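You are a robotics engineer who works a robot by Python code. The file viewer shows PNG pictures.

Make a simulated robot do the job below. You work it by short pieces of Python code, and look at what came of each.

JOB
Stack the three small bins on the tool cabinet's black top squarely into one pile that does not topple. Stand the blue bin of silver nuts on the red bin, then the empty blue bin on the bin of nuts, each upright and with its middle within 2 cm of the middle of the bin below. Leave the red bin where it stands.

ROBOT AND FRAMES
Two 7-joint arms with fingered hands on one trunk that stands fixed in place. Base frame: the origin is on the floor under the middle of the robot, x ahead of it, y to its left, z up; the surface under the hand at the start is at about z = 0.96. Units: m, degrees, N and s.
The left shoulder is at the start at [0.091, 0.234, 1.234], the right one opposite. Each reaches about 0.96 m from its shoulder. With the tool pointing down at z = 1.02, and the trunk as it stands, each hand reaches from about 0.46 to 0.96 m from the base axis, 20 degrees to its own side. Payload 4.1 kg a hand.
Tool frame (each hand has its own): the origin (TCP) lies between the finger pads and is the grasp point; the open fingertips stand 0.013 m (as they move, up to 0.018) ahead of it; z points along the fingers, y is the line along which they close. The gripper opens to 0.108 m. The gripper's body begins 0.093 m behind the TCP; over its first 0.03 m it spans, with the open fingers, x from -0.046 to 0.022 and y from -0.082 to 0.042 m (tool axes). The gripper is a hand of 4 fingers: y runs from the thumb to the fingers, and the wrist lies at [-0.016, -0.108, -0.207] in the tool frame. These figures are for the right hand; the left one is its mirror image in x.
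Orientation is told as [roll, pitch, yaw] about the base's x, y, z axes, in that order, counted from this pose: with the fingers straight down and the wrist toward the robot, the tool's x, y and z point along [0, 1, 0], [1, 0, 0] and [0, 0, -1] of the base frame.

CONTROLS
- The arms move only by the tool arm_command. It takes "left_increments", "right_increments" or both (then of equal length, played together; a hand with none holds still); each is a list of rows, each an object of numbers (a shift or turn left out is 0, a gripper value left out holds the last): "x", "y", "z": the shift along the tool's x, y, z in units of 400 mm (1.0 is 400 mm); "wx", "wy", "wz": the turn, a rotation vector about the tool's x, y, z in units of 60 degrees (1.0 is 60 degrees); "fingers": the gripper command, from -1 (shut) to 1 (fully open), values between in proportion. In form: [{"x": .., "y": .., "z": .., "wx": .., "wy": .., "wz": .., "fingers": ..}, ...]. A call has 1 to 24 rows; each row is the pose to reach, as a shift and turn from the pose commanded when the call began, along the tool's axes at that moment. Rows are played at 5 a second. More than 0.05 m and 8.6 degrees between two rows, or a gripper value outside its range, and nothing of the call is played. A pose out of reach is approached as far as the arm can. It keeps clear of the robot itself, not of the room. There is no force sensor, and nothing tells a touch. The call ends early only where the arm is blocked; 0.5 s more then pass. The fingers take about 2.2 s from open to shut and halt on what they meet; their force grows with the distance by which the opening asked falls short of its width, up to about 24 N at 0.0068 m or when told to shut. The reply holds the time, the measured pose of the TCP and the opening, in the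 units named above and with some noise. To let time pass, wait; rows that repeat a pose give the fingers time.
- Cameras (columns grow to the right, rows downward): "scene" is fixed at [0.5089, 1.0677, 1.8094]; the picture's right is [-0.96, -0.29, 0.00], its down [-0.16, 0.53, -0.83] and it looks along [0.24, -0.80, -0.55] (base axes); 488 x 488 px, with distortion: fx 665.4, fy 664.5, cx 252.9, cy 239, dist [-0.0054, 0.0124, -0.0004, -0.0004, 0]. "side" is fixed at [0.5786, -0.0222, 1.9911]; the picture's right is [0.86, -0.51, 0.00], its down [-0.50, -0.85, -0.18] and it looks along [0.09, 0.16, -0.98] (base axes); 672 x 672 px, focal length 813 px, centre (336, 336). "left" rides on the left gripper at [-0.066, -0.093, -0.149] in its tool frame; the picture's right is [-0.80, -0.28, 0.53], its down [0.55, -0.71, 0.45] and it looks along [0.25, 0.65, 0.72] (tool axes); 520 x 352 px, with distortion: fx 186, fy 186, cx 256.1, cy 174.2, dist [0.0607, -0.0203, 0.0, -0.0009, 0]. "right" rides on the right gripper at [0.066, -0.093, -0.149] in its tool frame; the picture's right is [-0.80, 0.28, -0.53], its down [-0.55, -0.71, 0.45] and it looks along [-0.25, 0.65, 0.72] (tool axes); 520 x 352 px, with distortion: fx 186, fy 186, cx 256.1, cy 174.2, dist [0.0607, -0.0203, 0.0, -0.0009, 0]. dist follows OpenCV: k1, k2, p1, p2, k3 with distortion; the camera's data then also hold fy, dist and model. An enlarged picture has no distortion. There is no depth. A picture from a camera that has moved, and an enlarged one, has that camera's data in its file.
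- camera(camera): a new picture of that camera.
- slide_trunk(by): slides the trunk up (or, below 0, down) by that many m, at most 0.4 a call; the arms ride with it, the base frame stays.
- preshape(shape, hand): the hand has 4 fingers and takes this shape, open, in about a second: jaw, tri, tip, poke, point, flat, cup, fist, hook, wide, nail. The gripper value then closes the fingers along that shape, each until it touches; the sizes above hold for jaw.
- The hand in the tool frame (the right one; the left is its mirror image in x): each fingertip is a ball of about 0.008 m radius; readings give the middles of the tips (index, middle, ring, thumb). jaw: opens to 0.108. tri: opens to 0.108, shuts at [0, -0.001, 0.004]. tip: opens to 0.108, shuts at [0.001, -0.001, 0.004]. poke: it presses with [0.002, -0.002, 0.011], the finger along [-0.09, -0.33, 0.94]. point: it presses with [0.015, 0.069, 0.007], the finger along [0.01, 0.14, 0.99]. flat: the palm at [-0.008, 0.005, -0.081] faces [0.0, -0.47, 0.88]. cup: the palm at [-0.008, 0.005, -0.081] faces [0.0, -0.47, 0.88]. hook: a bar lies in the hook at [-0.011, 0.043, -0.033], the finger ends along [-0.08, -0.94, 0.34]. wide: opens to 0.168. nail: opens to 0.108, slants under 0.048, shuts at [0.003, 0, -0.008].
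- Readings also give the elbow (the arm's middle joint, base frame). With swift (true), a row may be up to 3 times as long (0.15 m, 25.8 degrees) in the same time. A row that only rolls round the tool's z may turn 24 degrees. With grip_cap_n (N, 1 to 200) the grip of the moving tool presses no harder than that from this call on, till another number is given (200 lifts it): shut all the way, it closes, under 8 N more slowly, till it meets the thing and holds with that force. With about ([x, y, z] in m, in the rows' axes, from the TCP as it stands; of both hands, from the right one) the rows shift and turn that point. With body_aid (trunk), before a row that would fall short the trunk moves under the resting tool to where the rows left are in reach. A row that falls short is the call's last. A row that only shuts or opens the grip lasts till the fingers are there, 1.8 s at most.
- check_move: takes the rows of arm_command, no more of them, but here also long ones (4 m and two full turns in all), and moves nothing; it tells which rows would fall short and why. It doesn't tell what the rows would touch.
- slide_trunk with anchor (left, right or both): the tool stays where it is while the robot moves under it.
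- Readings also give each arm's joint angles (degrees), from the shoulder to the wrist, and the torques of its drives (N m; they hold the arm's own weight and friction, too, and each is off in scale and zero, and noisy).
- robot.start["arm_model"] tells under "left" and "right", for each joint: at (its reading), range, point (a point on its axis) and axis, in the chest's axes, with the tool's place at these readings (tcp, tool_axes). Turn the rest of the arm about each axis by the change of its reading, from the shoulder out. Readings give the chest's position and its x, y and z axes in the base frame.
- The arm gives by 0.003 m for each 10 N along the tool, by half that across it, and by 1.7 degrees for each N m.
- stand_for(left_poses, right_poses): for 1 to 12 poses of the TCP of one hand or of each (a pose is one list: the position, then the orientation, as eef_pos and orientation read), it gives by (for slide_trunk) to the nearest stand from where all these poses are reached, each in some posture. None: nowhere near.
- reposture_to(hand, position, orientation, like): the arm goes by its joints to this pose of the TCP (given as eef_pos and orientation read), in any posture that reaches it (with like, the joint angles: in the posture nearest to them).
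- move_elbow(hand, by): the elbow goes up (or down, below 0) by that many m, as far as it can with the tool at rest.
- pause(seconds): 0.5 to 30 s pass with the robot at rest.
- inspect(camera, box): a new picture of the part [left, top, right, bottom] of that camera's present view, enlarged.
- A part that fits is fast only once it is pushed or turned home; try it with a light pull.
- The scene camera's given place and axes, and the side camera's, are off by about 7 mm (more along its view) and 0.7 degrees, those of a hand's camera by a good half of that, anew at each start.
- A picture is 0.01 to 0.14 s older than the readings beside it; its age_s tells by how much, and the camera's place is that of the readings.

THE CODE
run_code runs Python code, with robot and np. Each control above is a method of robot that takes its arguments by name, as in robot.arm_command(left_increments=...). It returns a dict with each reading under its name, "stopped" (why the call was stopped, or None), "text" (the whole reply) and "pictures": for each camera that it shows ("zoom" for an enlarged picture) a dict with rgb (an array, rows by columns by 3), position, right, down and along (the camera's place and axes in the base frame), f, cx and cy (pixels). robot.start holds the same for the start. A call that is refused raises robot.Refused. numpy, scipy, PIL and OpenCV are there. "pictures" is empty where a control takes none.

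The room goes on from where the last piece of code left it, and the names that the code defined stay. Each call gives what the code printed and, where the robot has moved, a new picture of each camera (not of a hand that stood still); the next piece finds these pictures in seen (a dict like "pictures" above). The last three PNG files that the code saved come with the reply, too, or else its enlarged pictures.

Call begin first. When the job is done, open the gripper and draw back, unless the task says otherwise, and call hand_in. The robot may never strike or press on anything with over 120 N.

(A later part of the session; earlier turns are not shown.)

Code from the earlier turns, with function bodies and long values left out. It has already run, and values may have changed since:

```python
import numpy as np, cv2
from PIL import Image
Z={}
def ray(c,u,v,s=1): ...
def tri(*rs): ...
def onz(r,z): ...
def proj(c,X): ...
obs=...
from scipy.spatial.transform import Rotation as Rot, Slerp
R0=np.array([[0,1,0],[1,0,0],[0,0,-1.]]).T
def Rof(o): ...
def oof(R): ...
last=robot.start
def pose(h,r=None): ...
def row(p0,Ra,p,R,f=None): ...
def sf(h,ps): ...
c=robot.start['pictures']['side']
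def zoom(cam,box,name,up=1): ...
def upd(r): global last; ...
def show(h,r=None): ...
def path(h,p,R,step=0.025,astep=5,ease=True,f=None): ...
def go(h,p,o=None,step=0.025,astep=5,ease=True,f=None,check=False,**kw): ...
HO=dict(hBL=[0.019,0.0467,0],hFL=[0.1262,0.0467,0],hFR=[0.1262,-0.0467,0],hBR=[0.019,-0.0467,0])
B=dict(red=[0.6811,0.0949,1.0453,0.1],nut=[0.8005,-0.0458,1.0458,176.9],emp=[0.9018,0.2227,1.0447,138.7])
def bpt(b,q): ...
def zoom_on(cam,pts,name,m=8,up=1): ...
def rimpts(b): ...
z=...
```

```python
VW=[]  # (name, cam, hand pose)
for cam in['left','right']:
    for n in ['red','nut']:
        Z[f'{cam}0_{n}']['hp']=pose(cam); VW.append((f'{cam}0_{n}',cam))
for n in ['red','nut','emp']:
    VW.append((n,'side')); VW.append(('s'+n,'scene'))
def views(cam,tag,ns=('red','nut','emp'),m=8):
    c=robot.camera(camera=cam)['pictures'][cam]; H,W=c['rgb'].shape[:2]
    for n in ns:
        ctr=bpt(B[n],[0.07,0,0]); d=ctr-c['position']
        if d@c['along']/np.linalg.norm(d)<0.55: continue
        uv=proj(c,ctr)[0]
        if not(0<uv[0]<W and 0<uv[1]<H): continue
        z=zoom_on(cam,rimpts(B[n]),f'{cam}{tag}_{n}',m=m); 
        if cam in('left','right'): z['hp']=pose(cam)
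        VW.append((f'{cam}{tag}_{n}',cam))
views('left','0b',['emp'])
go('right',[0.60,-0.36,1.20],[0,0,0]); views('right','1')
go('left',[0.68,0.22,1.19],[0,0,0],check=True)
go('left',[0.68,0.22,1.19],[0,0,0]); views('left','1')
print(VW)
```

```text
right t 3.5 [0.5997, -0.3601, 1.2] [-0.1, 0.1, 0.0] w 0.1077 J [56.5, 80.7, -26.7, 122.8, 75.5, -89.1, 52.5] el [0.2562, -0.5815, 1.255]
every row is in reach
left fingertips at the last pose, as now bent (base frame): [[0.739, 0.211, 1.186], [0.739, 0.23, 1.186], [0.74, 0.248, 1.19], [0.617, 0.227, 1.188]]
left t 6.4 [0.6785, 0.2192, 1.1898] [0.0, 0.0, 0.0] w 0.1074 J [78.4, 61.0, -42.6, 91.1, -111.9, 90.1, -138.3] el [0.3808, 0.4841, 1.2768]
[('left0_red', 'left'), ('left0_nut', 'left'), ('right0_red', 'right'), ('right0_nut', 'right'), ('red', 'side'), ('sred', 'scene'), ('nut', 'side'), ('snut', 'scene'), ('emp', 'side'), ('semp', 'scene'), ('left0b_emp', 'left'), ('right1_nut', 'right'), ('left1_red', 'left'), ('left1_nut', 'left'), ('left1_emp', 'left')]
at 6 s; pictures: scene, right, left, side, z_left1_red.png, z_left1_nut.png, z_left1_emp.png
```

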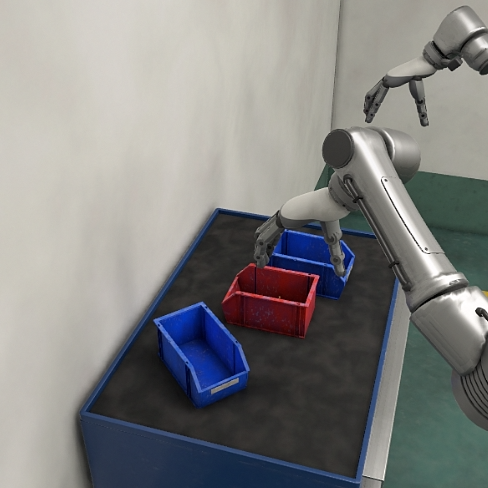

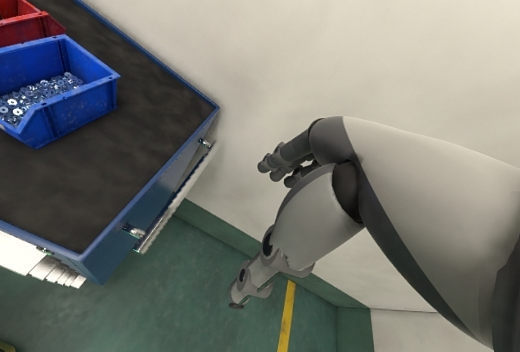

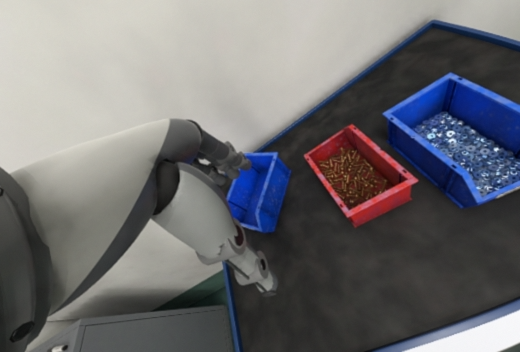

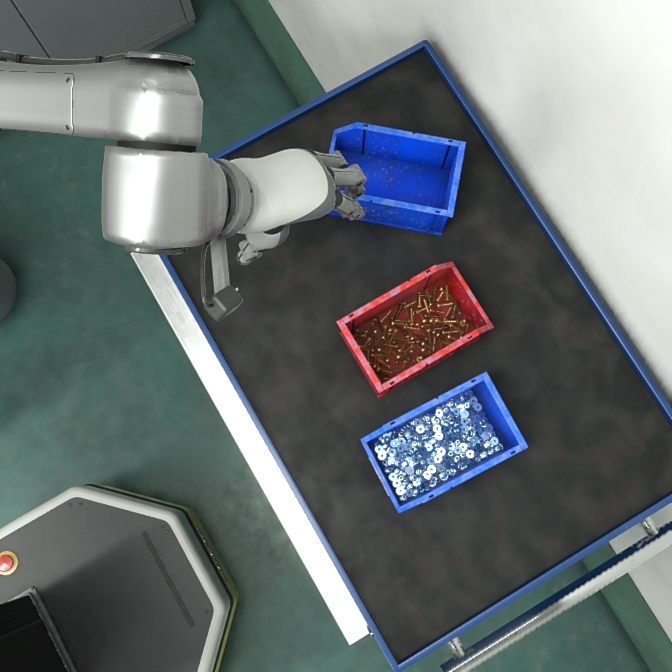

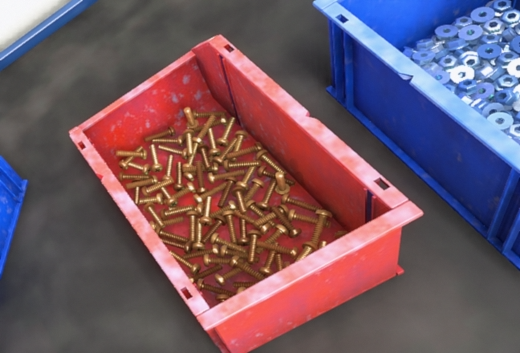

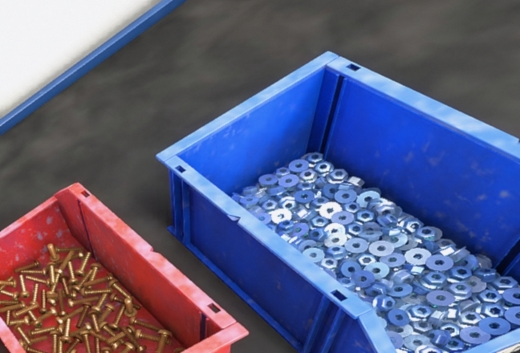

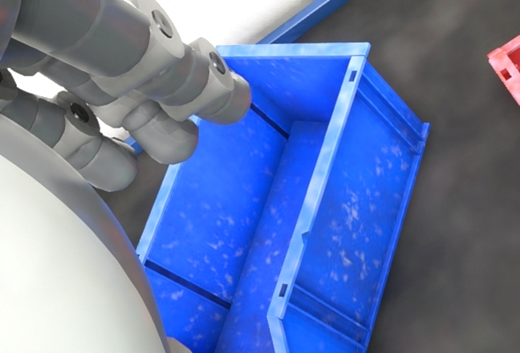

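```python
go('left',[0.72,0.24,1.17],[0,0,35],check=True)
go('left',[0.72,0.24,1.17],[0,0,35]); views('left','2')
go('left',[0.72,0.20,1.17],[0,0,-45],check=True)
go('left',[0.72,0.20,1.17],[0,0,-45]); views('left','3')
go('left',[0.78,0.13,1.17],[0,0,-90],check=True)
```

```text
every row is in reach
left fingertips at the last pose, as now bent (base frame): [[0.775, 0.269, 1.166], [0.764, 0.284, 1.166], [0.754, 0.3, 1.17], [0.666, 0.212, 1.168]]
left t 8.9 [0.7195, 0.2423, 1.1702] [0.1, 0.0, 35.1] w 0.1074 J [83.9, 54.3, -50.1, 82.4, -125.1, 103.4, -110.4] el [0.4133, 0.4421, 1.2839]
left hand would fall short: row 18, 19, 20, 21, 22, 23, 24 (row 18: joint 7 at its end (1 is at the shoulder); short by 0.003 m and 5.0 degrees; another posture of the arm reaches the last pose; with body_aid the robot looks for a place from which the rows are in reach)
left fingertips at the last pose, as now bent (base frame): [[0.757, 0.149, 1.166], [0.77, 0.163, 1.166], [0.784, 0.175, 1.17], [0.682, 0.247, 1.168]]
left t 14.0 [0.7197, 0.2091, 1.1688] [-0.1, 0.2, -26.5] w 0.1074 J [84.2, 62.8, -60.6, 77.7, -89.3, 67.7, -172.1] el [0.3772, 0.4785, 1.2982]
left hand would fall short: row 3, 4, 5, 6, 7, 8, 9, 10, 11, 12, 13, 14, 15, 16, 17, 18, 19, 20 (row 3: joint 7 at its end (1 is at the shoulder); short by 0.005 m and 3.0 degrees; another posture of the arm reaches the last pose; with body_aid the robot looks for a place from which the rows are in reach)
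left fingertips at the last pose, as now bent (base frame): [[0.771, 0.069, 1.168], [0.79, 0.068, 1.168], [0.808, 0.068, 1.172], [0.787, 0.191, 1.169]]
at 14 s; pictures: scene, left, side, z_left3_red.png, z_left3_nut.png, z_left3_emp.png
```

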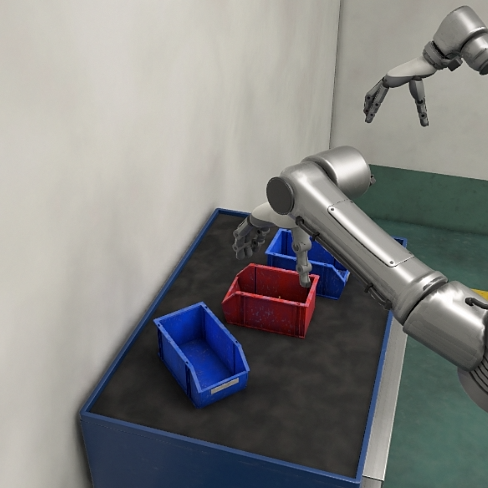

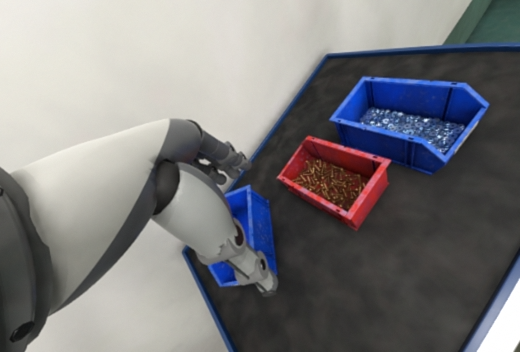

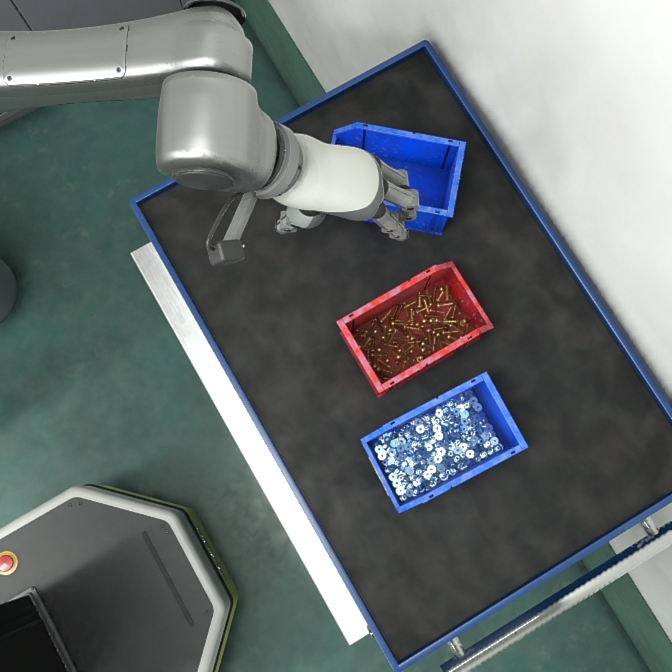

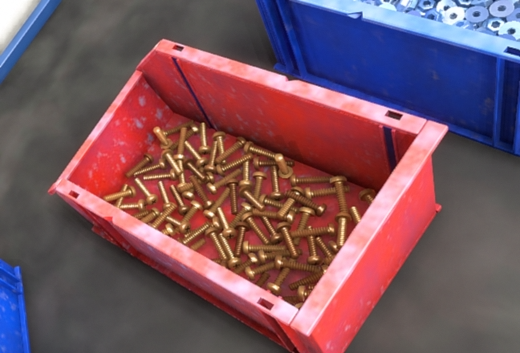

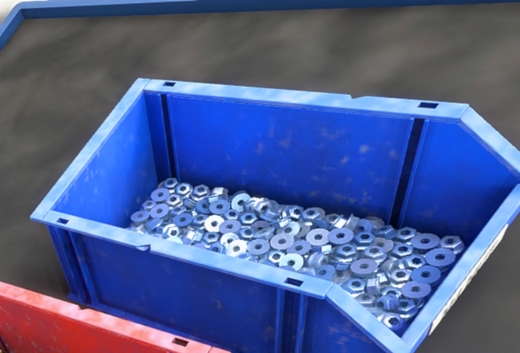

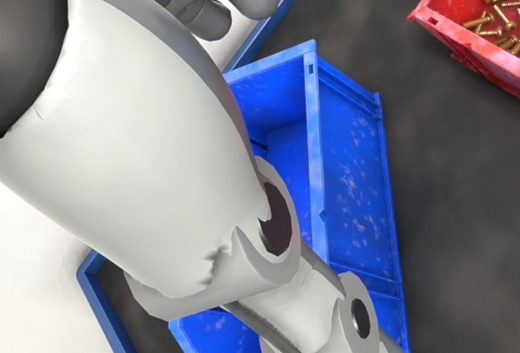

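```python
from scipy.optimize import least_squares
AM=robot.start['arm_model']
def fk(h,q,chest=None,full=False):
    m=AM[h]; R=np.eye(3); t=np.zeros(3); pts=[]
    for i in range(7):
        a=np.array(m['axis'][i]); a=a/np.linalg.norm(a); p=np.array(m['point'][i])
        pts.append(R@p+t)
        Ri=Rot.from_rotvec(a*np.radians(q[i]-m['at'][i])).as_matrix()
        t=R@(p-Ri@p)+t; R=R@Ri
    C=np.array(last['chest axes']).T; c=np.array(last['chest position'] if chest is None else chest)
    Rt=np.array(m['tool_axes']).T
    P=C@(R@np.array(m['tcp'])+t)+c; RR=Rot.from_matrix(C@R@Rt).as_matrix()
    if full: return P,RR,[C@x+c for x in pts]
    return P,RR
for h in ['left','right']:
    P,RR=fk(h,last[h+'_joint angles']); print(P,oof(RR),last[h+'_eef_pos'],last[h+'_orientation'])
print(last['chest position'],last['chest axes'])
def ik(h,p,o,q0,dz=0,w=0.0002):
    R=Rof(o) if np.ndim(o)==1 else o
    rg=np.array(AM[h]['range']); ch=np.array(last['chest position'])+[0,0,dz]
    def f(q):
        P,RR=fk(h,q,ch)
        return np.r_[(P-p)*10,Rot.from_matrix(R.T@RR).as_rotvec(),w*(q-q0)]
    s=least_squares(f,np.clip(q0,rg[:,0]+3,rg[:,1]-3),bounds=(rg[:,0]+2,rg[:,1]-2))
    return s.x,np.linalg.norm(s.fun[:3])/10,np.degrees(np.linalg.norm(s.fun[3:6]))
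q=np.array([84,62,-60,78,90,-68,8.])
for dz in[0,0.1]:
  print('dz',dz)
  for p,o in [([0.72,0.21,1.2],[0,0,-26]),([0.71,-0.043,1.025],[0,0,-93]),([0.71,-0.043,1.14],[0,0,-93]),([0.76,0.095,1.12],[0,0,-90]),([0.76,0.095,1.21],[0,0,-90]),([0.843,0.274,1.025],[0,0,49]),([0.82,0.274,1.08],[0,0,49]),([0.65,0.24,1.025],[0,0,90]),([0.65,0.24,1.025],[0,0,-90]),([0.65,-0.1,1.025],[0,0,0])]:
    s,e,ea=ik('left',np.array(p),o,q,dz); print(p,o,s.round(0),round(e,4),round(ea,1),fk('left',s,np.array(last['chest position'])+[0,0,dz],True)[2][3])
```

```text
[0.7152 0.208  1.1729] [ -0.102   -0.1537 -26.5359] [0.7197, 0.2091, 1.1688] [-0.1, 0.2, -26.5]
[ 0.5934 -0.3629  1.2029] [ 0.0545 -0.1874 -0.0432] [0.5988, -0.3613, 1.1991] [0.0, 0.1, 0.0]
[0.0047, -0.0013, 1.2173] [[1.0, 0.0, -0.0042], [0.0, 1.0, 0.0005], [0.0042, -0.0005, 1.0]]
dz 0
[0.72, 0.21, 1.2] [0, 0, -26] [ 86.  64. -60.  99.  84. -70.  31.] 0.0 0.0 [0.3749 0.4807 1.308 ]
[0.71, -0.043, 1.025] [0, 0, -93] [ 80.  27. -57.  70. 102. -72. -39.] 0.0 0.0 [0.4699 0.2848 1.1995]
[0.71, -0.043, 1.14] [0, 0, -93] [ 89.  28. -52.  66. 106. -80. -36.] 0.0 0.0 [0.4724 0.2737 1.263 ]
[0.76, 0.095, 1.12] [0, 0, -90] [ 85.  35. -49.  57. 107. -86. -49.] 0.0 0.0 [0.4633 0.3259 1.254 ]
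[0.76, 0.095, 1.21] [0, 0, -90] [ 94.  33. -47.  47. 108. -93. -50.] 0.0 0.0 [0.4633 0.2971 1.3095]
[0.843, 0.274, 1.025] [0, 0, 49] [ 80.  39. -73.  64.  52. -87.  92.] 0.0 0.0 [0.4539 0.3567 1.2154]
[0.82, 0.274, 1.08] [0, 0, 49] [ 83.  44. -71.  73.  54. -93.  93.] 0.0 0.0 [0.4458 0.3793 1.2443]
[0.65, 0.24, 1.025] [0, 0, 90] [  88.   50.  -85.  103.   82. -113.  158.] 0.0 0.0 [0.4311 0.4052 1.2816]
[0.65, 0.24, 1.025] [0, 0, -90] [ 65.  61. -49.  92. 113. -76. -49.] 0.0 0.0 [0.3612 0.5035 1.2016]
[0.65, -0.1, 1.025] [0, 0, 0] [ 80.  21. -70. 100.  45. -93.  90.] 0.0 0.0 [0.4712 0.2473 1.1815]
dz 0.1
[0.72, 0.21, 1.2] [0, 0, -26] [ 75.  63. -61. 104.  74. -64.  34.] 0.0 0.0 [0.3723 0.4931 1.3524]
[0.71, -0.043, 1.025] [0, 0, -93] [ 73.  24. -60.  67.  98. -66. -44.] 0.0 0.0 [0.4623 0.2775 1.2471]
[0.71, -0.043, 1.14] [0, 0, -93] [ 81.  27. -56.  70. 102. -73. -38.] 0.0 0.0 [0.4707 0.2845 1.3075]
[0.76, 0.095, 1.12] [0, 0, -90] [ 77.  34. -52.  60. 105. -79. -53.] 0.0 0.0 [0.4596 0.3347 1.2998]
[0.76, 0.095, 1.21] [0, 0, -90] [ 84.  35. -50.  58. 107. -85. -50.] 0.0 0.0 [0.4631 0.3277 1.3484]
[0.843, 0.274, 1.025] [0, 0, 49] [ 72.  35. -74.  60.  46. -80.  95.] 0.0 0.0 [0.4499 0.3461 1.2578]
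[0.82, 0.274, 1.08] [0, 0, 49] [ 74.  41. -71.  72.  47. -88.  96.] 0.0 0.0 [0.4426 0.3782 1.2831]
[0.65, 0.24, 1.025] [0, 0, 90] [  74.   45.  -80.   99.   69. -113.  158.] 0.0 0.0 [0.4316 0.4038 1.2885]
[0.65, 0.24, 1.025] [0, 0, -90] [ 58.  58. -53.  90. 108. -69. -54.] 0.0 0.0 [0.3578 0.4982 1.2552]
[0.65, -0.1, 1.025] [0, 0, 0] [ 69.  18. -73.  95.  33. -89.  89.] 0.0 0.0 [0.4516 0.244  1.202 ]
at 14 s; pictures: none, as the robot has not moved
```

```python
def chk(h,p,o=None,**kw):
    R=None if o is None else (Rof(o) if np.ndim(o)==1 else o)
    p0,Ra,P=path(h,p,R)
    idx=np.unique(np.linspace(0,len(P)-1,min(24,len(P))).round().astype(int))
    t=robot.check_move(**{h+'_increments':[row(p0,Ra,*P[i]) for i in idx]})['text']
    ok='every row is in reach' in t
    if not ok: print(t)
    return ok
def mv(h,p,o=None,**kw):
    if not chk(h,p,o): raise RuntimeError('not reachable')
    return go(h,p,o,**kw)
mv('left',[0.58,0.28,1.28],[0,0,-10])
s,e,ea=ik('left',np.array([0.58,0.28,1.28]),[0,0,-60],np.array([75,75,-45,110,90,-75,0.])); print(s,e,ea)
try:
    upd(robot.reposture_to(hand='left',position=[0.58,0.28,1.28],orientation=[0,0,-60],like=[float(x) for x in s])); show('left')
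except robot.Refused as e: print(e)
```

```text
left t 16.8 [0.5798, 0.2806, 1.2804] [-0.1, -0.5, -10.2] w 0.1074 J [91.6, 83.3, -55.5, 99.4, -87.1, 81.9, -149.5] el [0.273, 0.5491, 1.3621]
[ 77.8269  77.9899 -35.7562 105.3248 115.0962 -83.7644  -6.1535] 1.7530561772665265e-06 0.004436639179569887
left t 21.6 [0.5801, 0.28, 1.28] [0.1, -0.2, -60.0] w 0.1075 J [77.5, 78.4, -35.0, 106.2, 115.2, -83.7, -5.6] el [0.2938, 0.5517, 1.3158]
at 22 s; pictures: scene, left, side
```

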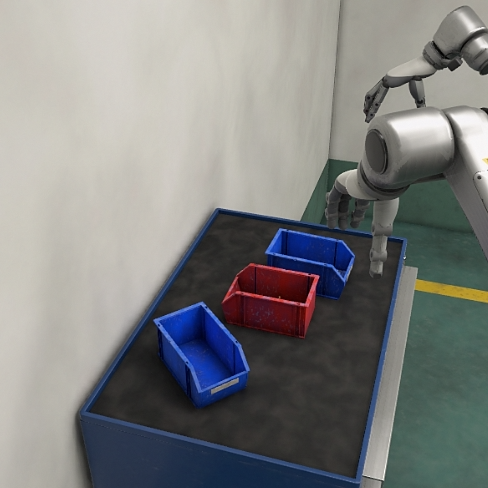

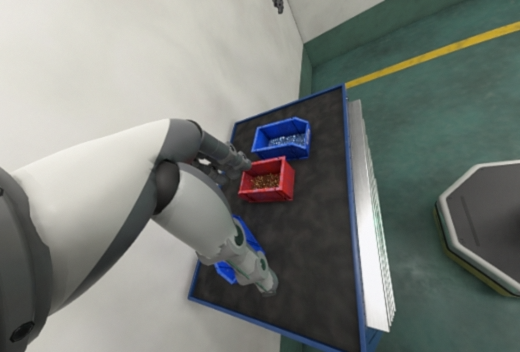

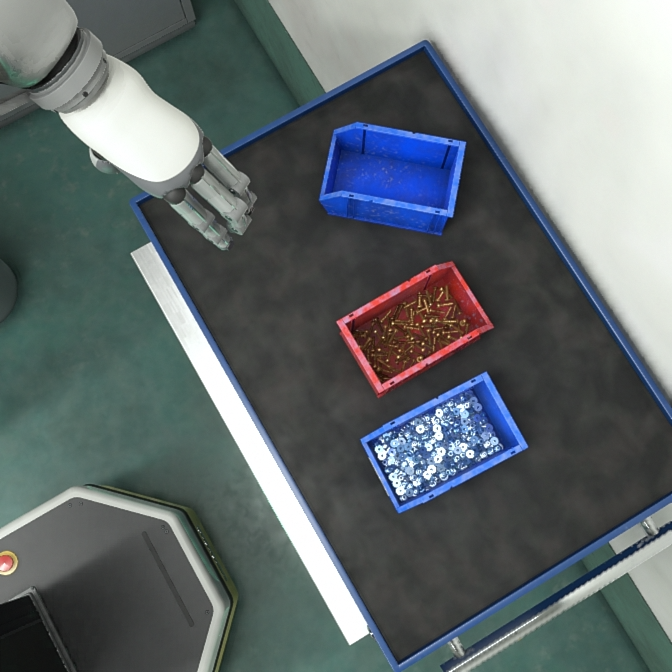

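```python
mv('left',[0.79,0.26,1.15],[0,0,-80]); upd(robot.pause(seconds=0.5)); views('left','4')
mv('left',[0.79,0.12,1.12],[0,0,-95]); upd(robot.pause(seconds=0.5)); views('left','5',['red','nut'])
mv('left',[0.72,-0.043,1.12],[0,0,-93]); upd(robot.pause(seconds=0.5)); views('left','6',['red','nut'])
print(len(VW))
```

```text
left t 25.1 [0.7902, 0.2612, 1.1524] [0.0, 0.0, -80.0] w 0.1075 J [85.7, 42.2, -42.3, 43.0, 102.4, -94.4, -57.3] el [0.4512, 0.3711, 1.2767]
left t 28.1 [0.7934, 0.1199, 1.1198] [-0.5, 0.3, -95.0] w 0.1075 J [92.5, 24.4, -43.9, 25.7, 101.0, -96.2, -70.5] el [0.4707, 0.2453, 1.2891]
left t 31.6 [0.7141, -0.0433, 1.1202] [0.3, -0.2, -93.1] w 0.1075 J [85.6, 27.1, -48.5, 68.4, 101.2, -80.9, -35.5] el [0.473, 0.2782, 1.2381]
26
at 32 s; pictures: scene, left, side, z_left5_red.png, z_left5_nut.png, z_left6_nut.png
```

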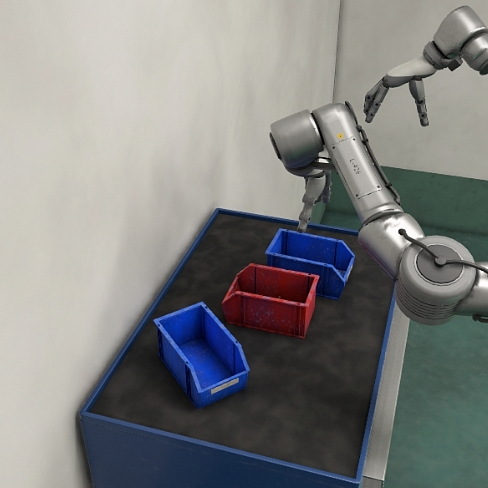

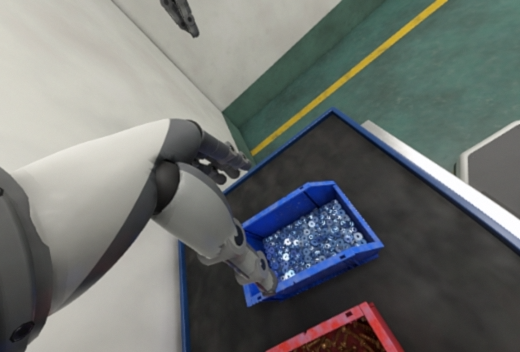

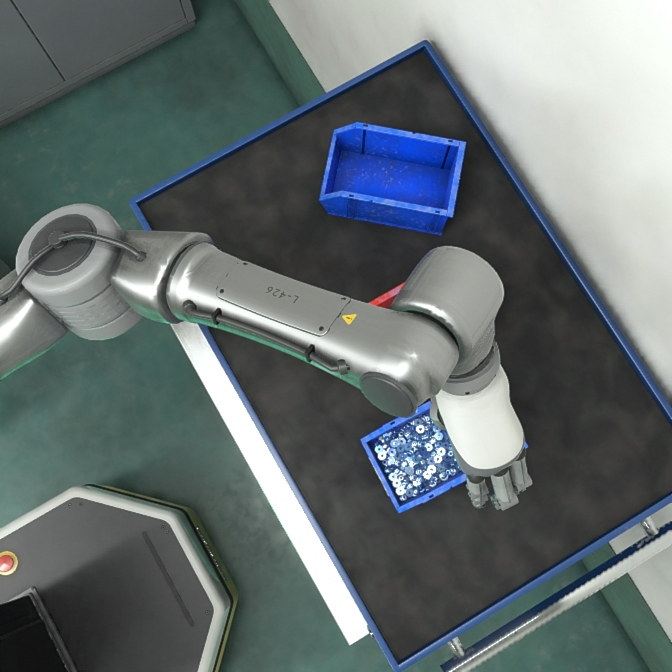

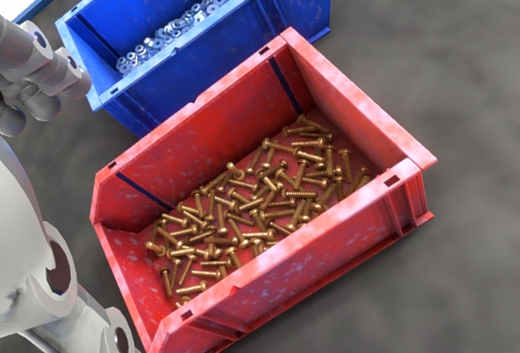

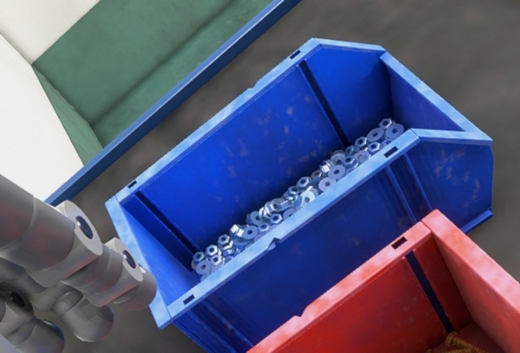

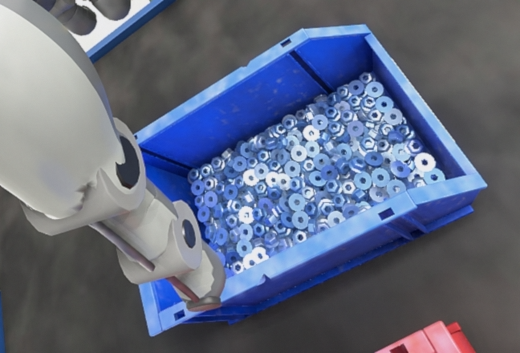

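```python
CC={c:np.zeros(6) for c in['left','right','side','scene']}
def cor(z,cam,cc=None):
    cc=CC[cam] if cc is None else cc
    M=np.array([z['right'],z['down'],z['along']]).T
    M=Rot.from_matrix(M).as_matrix()
    o=dict(z); o['position']=z['position']+M@cc[:3]; M2=M@Rot.from_rotvec(cc[3:]).as_matrix()
    o['right'],o['down'],o['along']=M2.T; return o
RES=0.00025
def bR(b):
    b=list(b)+[0,0]
    return Rot.from_euler('xyz',[b[4],b[5],b[3]],degrees=True)
def bpt(b,q): return np.array(b[:3])+bR(b).apply(np.array(q,float))
def detect(z,cam,b,hq,rad=0.010):
    n=int((rad+0.008)/RES); g=np.arange(-n,n+1)*RES
    gx,gy=np.meshgrid(g,g); q=np.stack([gx.ravel(),gy.ravel(),0*gx.ravel()],1)+hq
    c=cor(z,cam); uv=proj(c,bpt(b,q)).astype(np.float32).reshape(2*n+1,2*n+1,2)
    H,W=z['rgb'].shape[:2]
    u0=uv[n,n]
    if not(4<u0[0]<W-4 and 4<u0[1]<H-4): return None
    P=cv2.remap(z['rgb'],uv[...,0],uv[...,1],cv2.INTER_LINEAR,borderMode=cv2.BORDER_CONSTANT)
    I=P.astype(np.float32).mean(2)
    t=np.ones((23,57),np.float32); t[5:18,17:40]=0; t=cv2.GaussianBlur(t,(0,0),1.2)
    S=cv2.matchTemplate(I,t,cv2.TM_CCOEFF_NORMED)
    yy,xx=np.mgrid[:S.shape[0],:S.shape[1]]; dx=(xx+28-n)*RES; dy=(yy+11-n)*RES
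    S[np.hypot(dx,dy)>rad]=-1
    j,i=np.unravel_index(S.argmax(),S.shape)
    d=np.array([dx[j,i],dy[j,i],0]); u=proj(c,bpt(b,np.array(hq)+d))[0]
    P=P.copy(); cv2.circle(P,(i+28,j+11),2,(0,255,0),-1)
    return u,float(S[j,i]),d,P
def detect_all(rad,thr=0.7):
    O=[];pat=[]
    for vn,cam in VW:
        for n in B:
            if not vn.endswith(n): continue
            for hn,hq in HO.items():
                r=detect(Z[vn],cam,B[n],np.array(hq),rad)
                if r is None: continue
                P=cv2.resize(r[3],(100,100)); cv2.putText(P,f'{r[1]:.2f}',(2,12),0,0.45,(255,255,0),1); cv2.putText(P,vn,(2,96),0,0.4,(255,255,0),1); pat.append(P)
                if r[1]>thr: O.append((vn,cam,n,hn,r[0]))
    while len(pat)%12: pat.append(np.zeros((100,100,3),np.uint8))
    Image.fromarray(np.vstack([np.hstack(pat[i:i+12]) for i in range(0,len(pat),12)])).save('pat.png')
    return O
def bundle(O):
    cams=list(CC); ns=list(B)
    def unpack(x):
        cc={c:x[6*i:6*i+6] for i,c in enumerate(cams)}; k=24
        bb={n:[x[k+3*i],x[k+3*i+1],x[k+9],x[k+3*i+2]] for i,n in enumerate(ns)}
        L,Wd=x[k+10],x[k+11]
        ho=dict(hBL=[0.019,Wd,0],hFL=[0.019+L,Wd,0],hFR=[0.019+L,-Wd,0],hBR=[0.019,-Wd,0])
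        return cc,bb,ho
    def f(x,raw=False):
        cc,bb,ho=unpack(x); r=[]; cache={}
        for vn,cam,n,hn,u in O:
            if vn not in cache: cache[vn]=cor(Z[vn],cam,cc[cam])
            c=cache[vn]; X=bpt(bb[n],ho[hn])-c['position']; d=X@c['along']
            pu=np.array([X@c['right']/d*c['f']+c['cx'],X@c['down']/d*c['f']+c['cy']])
            r.append((pu-u)/c['f']*d**2/np.linalg.norm(X)/0.0005)
        if raw: return np.array(r)*0.5
        pr=[np.r_[cc[c][:3]/(0.003 if c in('left','right') else 0.006),cc[c][3:]/np.radians(0.3 if c in('left','right') else 0.5)] for c in cams]
        return np.r_[np.ravel(r),np.ravel(pr)]
    x0=np.r_[np.ravel([CC[c] for c in cams]),np.ravel([[B[n][0],B[n][1],B[n][3]] for n in ns]),B['red'][2],HO['hFL'][0]-0.019,HO['hFL'][1]]
    s=least_squares(f,x0,loss='soft_l1',f_scale=2,x_scale='jac')
    cc,bb,ho=unpack(s.x); CC.update(cc); B.update(bb); HO.update(ho)
    r=f(s.x,True); print('n',len(O),'rms mm',np.sqrt((r**2).mean()),'max',np.abs(r).max())
    for c in cams: print(c,CC[c][:3],np.degrees(CC[c][3:]))
    for n in ns: print(n,np.array(B[n]))
    print(HO['hFL']); return r
O=detect_all(0.012); r=bundle(O)
O=detect_all(0.004); r=bundle(O)
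for vn,_ in VW:
    i=[k for k,o in enumerate(O) if o[0]==vn]
    if i: print(vn,len(i),r[i].mean(0).round(2))
```

```text
n 92 rms mm 0.47853340129273797 max 1.3942909573509004
left [ 0.0037  0.0002 -0.0032] [-0.1029 -0.2848 -0.1173]
right [ 0.0022 -0.0019  0.0044] [ 0.6173  0.1686 -0.0758]
side [-0.0005 -0.0047  0.0031] [ 0.0927 -0.0288 -0.303 ]
scene [ 0.0032 -0.0011  0.0013] [-0.2093  0.0967 -0.222 ]
red [0.6788 0.1004 1.0472 0.3023]
nut [  0.7981  -0.0392   1.0472 177.2073]
emp [  0.8978   0.2278   1.0472 138.8425]
[np.float64(0.12586510528507017), np.float64(0.04646902882130019), 0]
n 93 rms mm 0.47532584704960695 max 1.4402399979218623
left [ 0.0036  0.0003 -0.0033] [-0.082  -0.2867 -0.1177]
right [ 0.0027 -0.0023  0.0048] [ 0.6513  0.1177 -0.1412]
side [-0.001  -0.0041  0.0034] [ 0.1255  0.0061 -0.3091]
scene [ 0.0036 -0.001   0.0012] [-0.1961  0.0743 -0.2042]
red [0.6788 0.1004 1.0473 0.3038]
nut [  0.7981  -0.0392   1.0473 177.1977]
emp [  0.8979   0.2277   1.0473 138.8292]
[np.float64(0.12590719781415874), np.float64(0.046484066532504344), 0]
left0_red 4 [-0.56 -0.54]
left0_nut 4 [-0.27 -0.41]
right0_red 3 [0.14 0.31]
right0_nut 4 [0.03 0.04]
red 4 [-0.04 -0.1 ]
sred 4 [-0.11  0.06]
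nut 4 [0.02 0.02]
snut 2 [ 0.08 -0.01]
emp 4 [0.02 0.08]
semp 4 [ 0.08 -0.06]
left0b_emp 4 [-0.36 -0.55]
right1_nut 3 [-0.14 -0.42]
left1_red 4 [0.64 0.75]
left1_nut 3 [0.44 0.76]
left1_emp 2 [1.2 0.7]
left2_red 4 [-0.51  0.03]
left2_emp 4 [-0.18  0.11]
left3_red 4 [ 0.28 -0.69]
left3_nut 4 [ 0.26 -0.27]
left3_emp 1 [ 1.06 -0.84]
left4_red 4 [0.05 0.71]
left4_nut 4 [0.25 1.16]
left4_emp 4 [-0.09  0.43]
left5_red 4 [-0.03 -0.55]
left5_nut 4 [ 0.02 -0.82]
left6_nut 3 [-0.79  0.39]
at 32 s; pictures: pat.png
```

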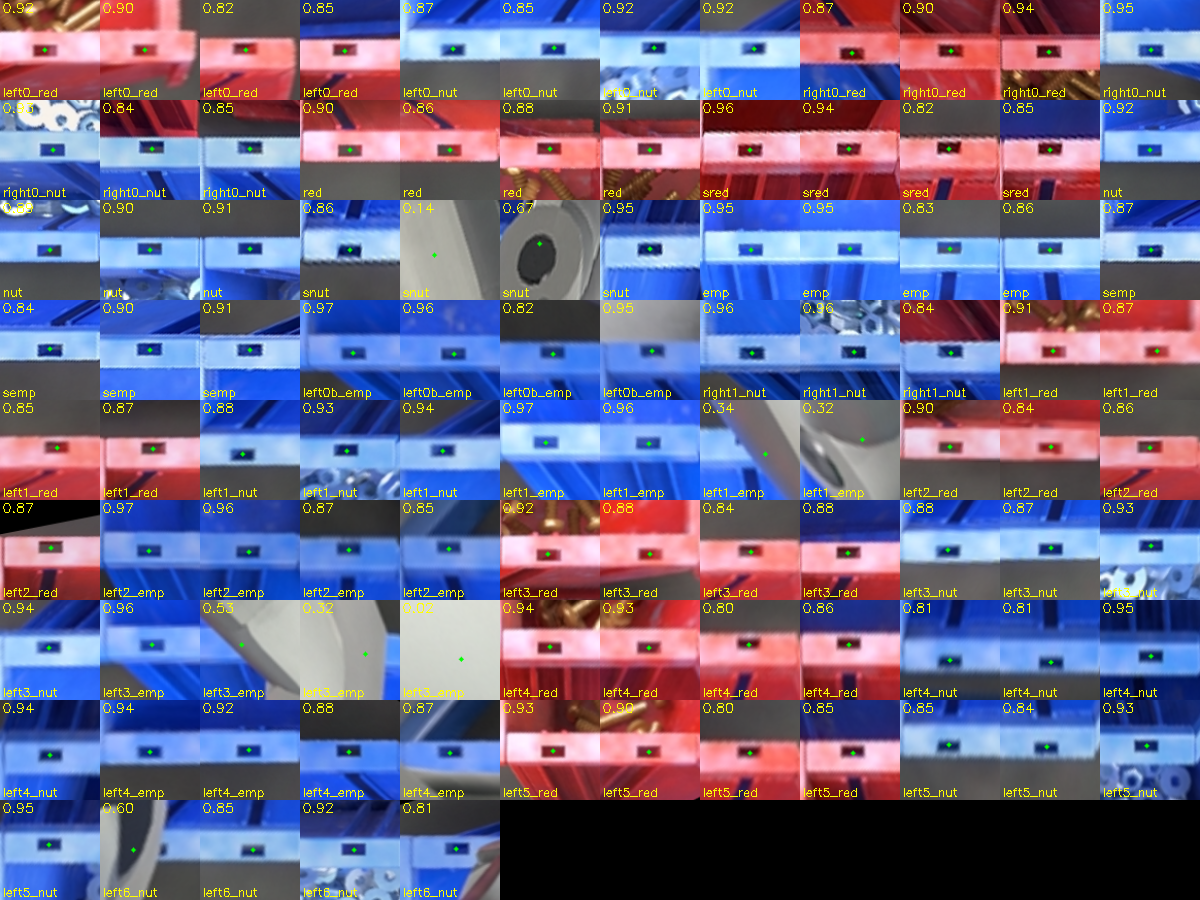

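```python
def inb(b,X): return bR(b).inv().apply(np.array(X)-np.array(b[:3]))
ex={'emp':[('footBR',(493,519),None)]}
for n,l in obs.items():
    for nm,a,b in l:
        X,e=tri(ray(cor(Z[n],'side'),*a),ray(cor(Z['s'+n],'scene'),*b,s=2)); print(n,nm,inb(B[n],X),e)
zt=B['red'][2]-0.081
for nm,uv in [('BL',(789,831)),('FL',(106,693)),('BR',(885,558))]: print('red foot',nm,inb(B['red'],onz(ray(cor(Z['sred'],'scene'),*uv,s=2),zt)))
for nm,uv in [('BL',(144,481)),('FL',(464,923)),('FR',(866,742)),('flL',(486,923))]: print('emp foot',nm,inb(B['emp'],onz(ray(cor(Z['semp'],'scene'),*uv,s=2),zt)))
for nm,uv in [('BR',(493,519)),('FR',(110,450))]: print('emp foot',nm,inb(B['emp'],onz(ray(cor(Z['emp'],'side'),*uv),zt)))
r=upd(robot.preshape(shape='wide',hand='left')); print(r['left_grip_width'],r['left_fingertips'])
for f in [0.5,0.42]:
    r=upd(robot.arm_command(left_increments=[dict(fingers=f)]*2)); print(f,r['left_grip_width'],r['left_fingertips'])
show('left'); print(r['left_joint torques'])
```

```text
red hBL [0.0192 0.0462 0.    ] [0.0001, 0.0001]
red hFL [0.1256 0.0466 0.0004] [0.0001, 0.0001]
red hFR [ 0.1256 -0.0467  0.0005] [0.0002, 0.0002]
red hBR [ 0.0189 -0.0464  0.0004] [0.0001, 0.0001]
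red cBL [ 0.0004  0.0493 -0.0001] [0.0003, 0.0003]
red cBR [-0.0004 -0.0502 -0.0009] [0.0007, 0.0007]
red lipL [ 0.166   0.0472 -0.0324] [0.0003, 0.0003]
red lipR [ 0.1668 -0.0477 -0.0355] [0.0003, 0.0003]
red kneeL [0.137  0.0486 0.    ] [0.0, 0.0]
red kneeR [ 0.1362 -0.0463  0.0024] [0.0003, 0.0003]
red footBL [ 0.0045  0.0474 -0.0791] [0.0001, 0.0001]
nut hBL [ 0.019  -0.0463  0.0002] [0.0, 0.0]
nut hBR [0.019  0.0464 0.0006] [0.0001, 0.0001]
nut cBL [ 0.0001 -0.049  -0.0009] [0.0, 0.0]
nut cBR [ 0.0005  0.0492 -0.0003] [0.0001, 0.0001]
nut lipL [ 0.1655 -0.0474 -0.0316] [0.0001, 0.0001]
nut lipR [ 0.1654  0.0481 -0.0306] [0.0, 0.0]
emp hFL [ 0.1257 -0.0467  0.0005] [0.0001, 0.0001]
emp hBL [ 0.0193 -0.0468  0.0006] [0.0, 0.0]
emp hBR [ 0.0192  0.0465 -0.    ] [0.0001, 0.0001]
emp hFR [ 0.1257  0.0466 -0.0001] [0.0001, 0.0001]
emp cBL [ 0.0004 -0.0492 -0.0003] [0.0003, 0.0003]
emp cBR [ 0.0003  0.0487 -0.    ] [0.0002, 0.0002]
emp lipL [ 0.1657 -0.0482 -0.0326] [0.0, 0.0]
emp lipR [ 0.1658  0.0477 -0.033 ] [0.0003, 0.0003]
emp footFR [ 0.1554  0.0479 -0.0782] [0.0001, 0.0001]
red foot BL [ 0.0048  0.0453 -0.081 ]
red foot FL [ 0.1565  0.0453 -0.081 ]
red foot BR [ 0.0045 -0.0487 -0.081 ]
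emp foot BL [ 0.002  -0.0474 -0.081 ]
emp foot FL [ 0.1538 -0.0469 -0.081 ]
emp foot FR [ 0.1542  0.0488 -0.081 ]
emp foot flL [ 0.1561 -0.0431 -0.081 ]
emp foot BR [ 0.0035  0.0461 -0.081 ]
emp foot FR [ 0.1554  0.0472 -0.081 ]
0.1651 [[-0.0089, 0.0894, -0.0168], [0.0101, 0.0905, -0.017], [0.0284, 0.0897, -0.0213], [0.0099, -0.0887, -0.0147]]
0.5 0.1243 [[-0.0075, 0.0701, -0.0006], [0.0109, 0.0715, -0.0001], [0.0279, 0.0715, -0.0052], [0.0078, -0.0703, -0.0035]]
0.42 0.1202 [[-0.0077, 0.0654, 0.0003], [0.0099, 0.067, 0.0013], [0.0263, 0.0689, -0.0031], [0.0082, -0.0649, -0.0007]]
left t 36.9 [0.7143, -0.0421, 1.1197] [0.3, -0.2, -93.2] w 0.1202 J [85.5, 27.2, -48.4, 68.5, 101.2, -80.9, -35.5] el [0.4747, 0.2791, 1.235]
[26.13, 7.48, 7.9, 3.68, -0.23, 0.59, -0.26]
at 37 s; pictures: scene, left, side
```

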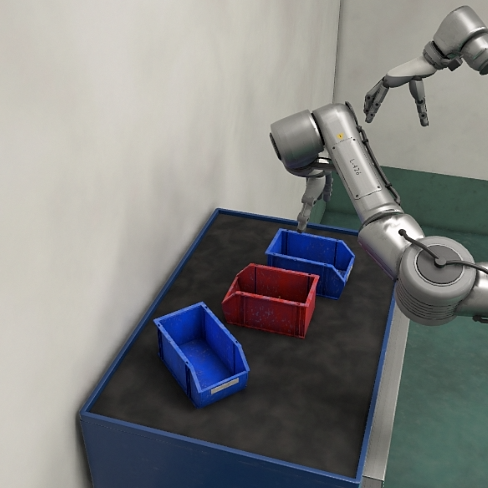

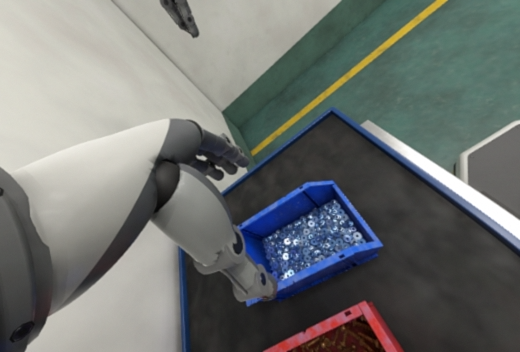

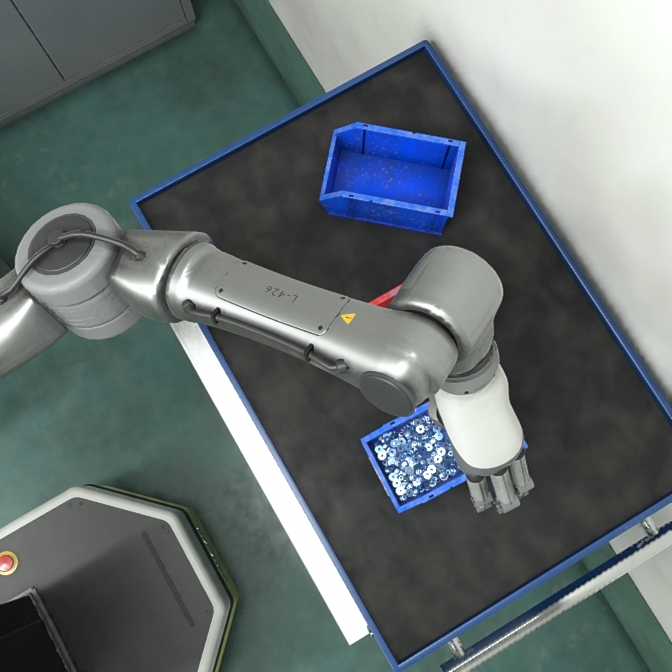

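```python
p,R=pose('right',robot.start); c=cor(Z['sr0'],'scene')
def ontool(r,p,R,x):
    o,d=r; o=R.T@(o-p); d=R.T@d; return o+d*(x-o[0])/d[0]
for nm,uv,x in [('th tip',(735,858),-0.006),('th j2',(716,786),0.002),('th j1',(684,656),0.004),('ix tip',(207,824),0.009),('ix j2',(229,776),0.017),('ix j1',(272,679),0.018),('mid j2',(180,733),-0.002),('mid j1',(199,611),-0.002)]:
    print(nm,ontool(ray(c,*uv,s=2),p,R,x))
p,R=pose('left',robot.start); c=cor(Z['sl0'],'scene')
for nm,uv,x in [('th tip',(783,835),0.006),('th j2',(759,744),0.014),('th j1',(727,577),0.012),('ring tip',(152,775),0.028),('ring j2',(136,723),0.036),('ring j1',(172,611),0.036)]:
    print(nm,ontool(ray(c,*uv,s=2),p,R,x))
```

```text
th tip [-0.006  -0.0593 -0.003 ]
th j2 [ 0.002  -0.0537 -0.0239]
th j1 [ 0.004  -0.0434 -0.0552]
ix tip [ 0.009   0.0619 -0.0016]
ix j2 [ 0.017   0.056  -0.0181]
ix j1 [ 0.018   0.0475 -0.0437]
mid j2 [-0.002   0.0717 -0.0186]
mid j1 [-0.002   0.0691 -0.0495]
th tip [ 0.006  -0.0611 -0.0027]
th j2 [ 0.014  -0.0537 -0.0286]
th j1 [ 0.012  -0.0428 -0.0637]
ring tip [ 0.028   0.0601 -0.0062]
ring j2 [ 0.036   0.0628 -0.0238]
ring j1 [ 0.036   0.0576 -0.0512]
at 37 s; pictures: none, as the robot has not moved
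```

```python
def mpose(h,n=3):
    P=[];Rs=[]
    for i in range(n):
        upd(robot.pause(seconds=0.5)); p,R=pose(h); P.append(p); Rs.append(R)
    return np.mean(P,0),Rot.from_matrix(np.array(Rs)).mean().as_matrix()
def settle(h,p,o,tol=0.001,it=3):
    R=Rof(o) if np.ndim(o)==1 else o
    for i in range(it):
        p0,Ra=mpose(h,2)
        e=np.linalg.norm(p0-p); ea=np.degrees(Rot.from_matrix(Ra.T@R).magnitude())
        if e<tol and ea<0.25: break
        upd(robot.arm_command(**{h+'_increments':[row(p0,Ra,p,R)]*2}))
    show(h)
upd(robot.arm_command(left_increments=[dict(fingers=0.45)]*2))
G=bpt(B['nut'],[0.088,0,-0.016]); og=[0,0,B['nut'][3]+90-360]; print(G,og)
mv('left',G+[0,0,0.04],og); settle('left',G+[0,0,0.04],og)
print(last['left_fingertips'])
z=zoom('left',[150,100,450,340],'a',2)
z=zoom('scene',[255,195,365,305],'b',2)
z=zoom_on('right',rimpts(B['nut']),'c',m=30,up=2)
```

```text
[ 0.7102 -0.0349  1.0313] [0, 0, np.float64(-92.80233353662334)]
left t 38.7 [0.7089, -0.0354, 1.0717] [0.2, -0.1, -92.7] w 0.123 J [80.5, 27.9, -49.5, 72.8, 98.6, -77.9, -35.0] el [0.4719, 0.2941, 1.2032]
left t 43.2 [0.7101, -0.0343, 1.0722] [0.2, -0.1, -92.6] w 0.123 J [80.6, 27.7, -49.4, 72.2, 98.7, -78.2, -35.3] el [0.4718, 0.2899, 1.2038]
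[[-0.0095, 0.0685, 0.0002], [0.0098, 0.0682, 0.0005], [0.0277, 0.0691, -0.0049], [0.0083, -0.0682, -0.0023]]
at 43 s; pictures: scene, left, side, z_a.png, z_b.png, z_c.png
```

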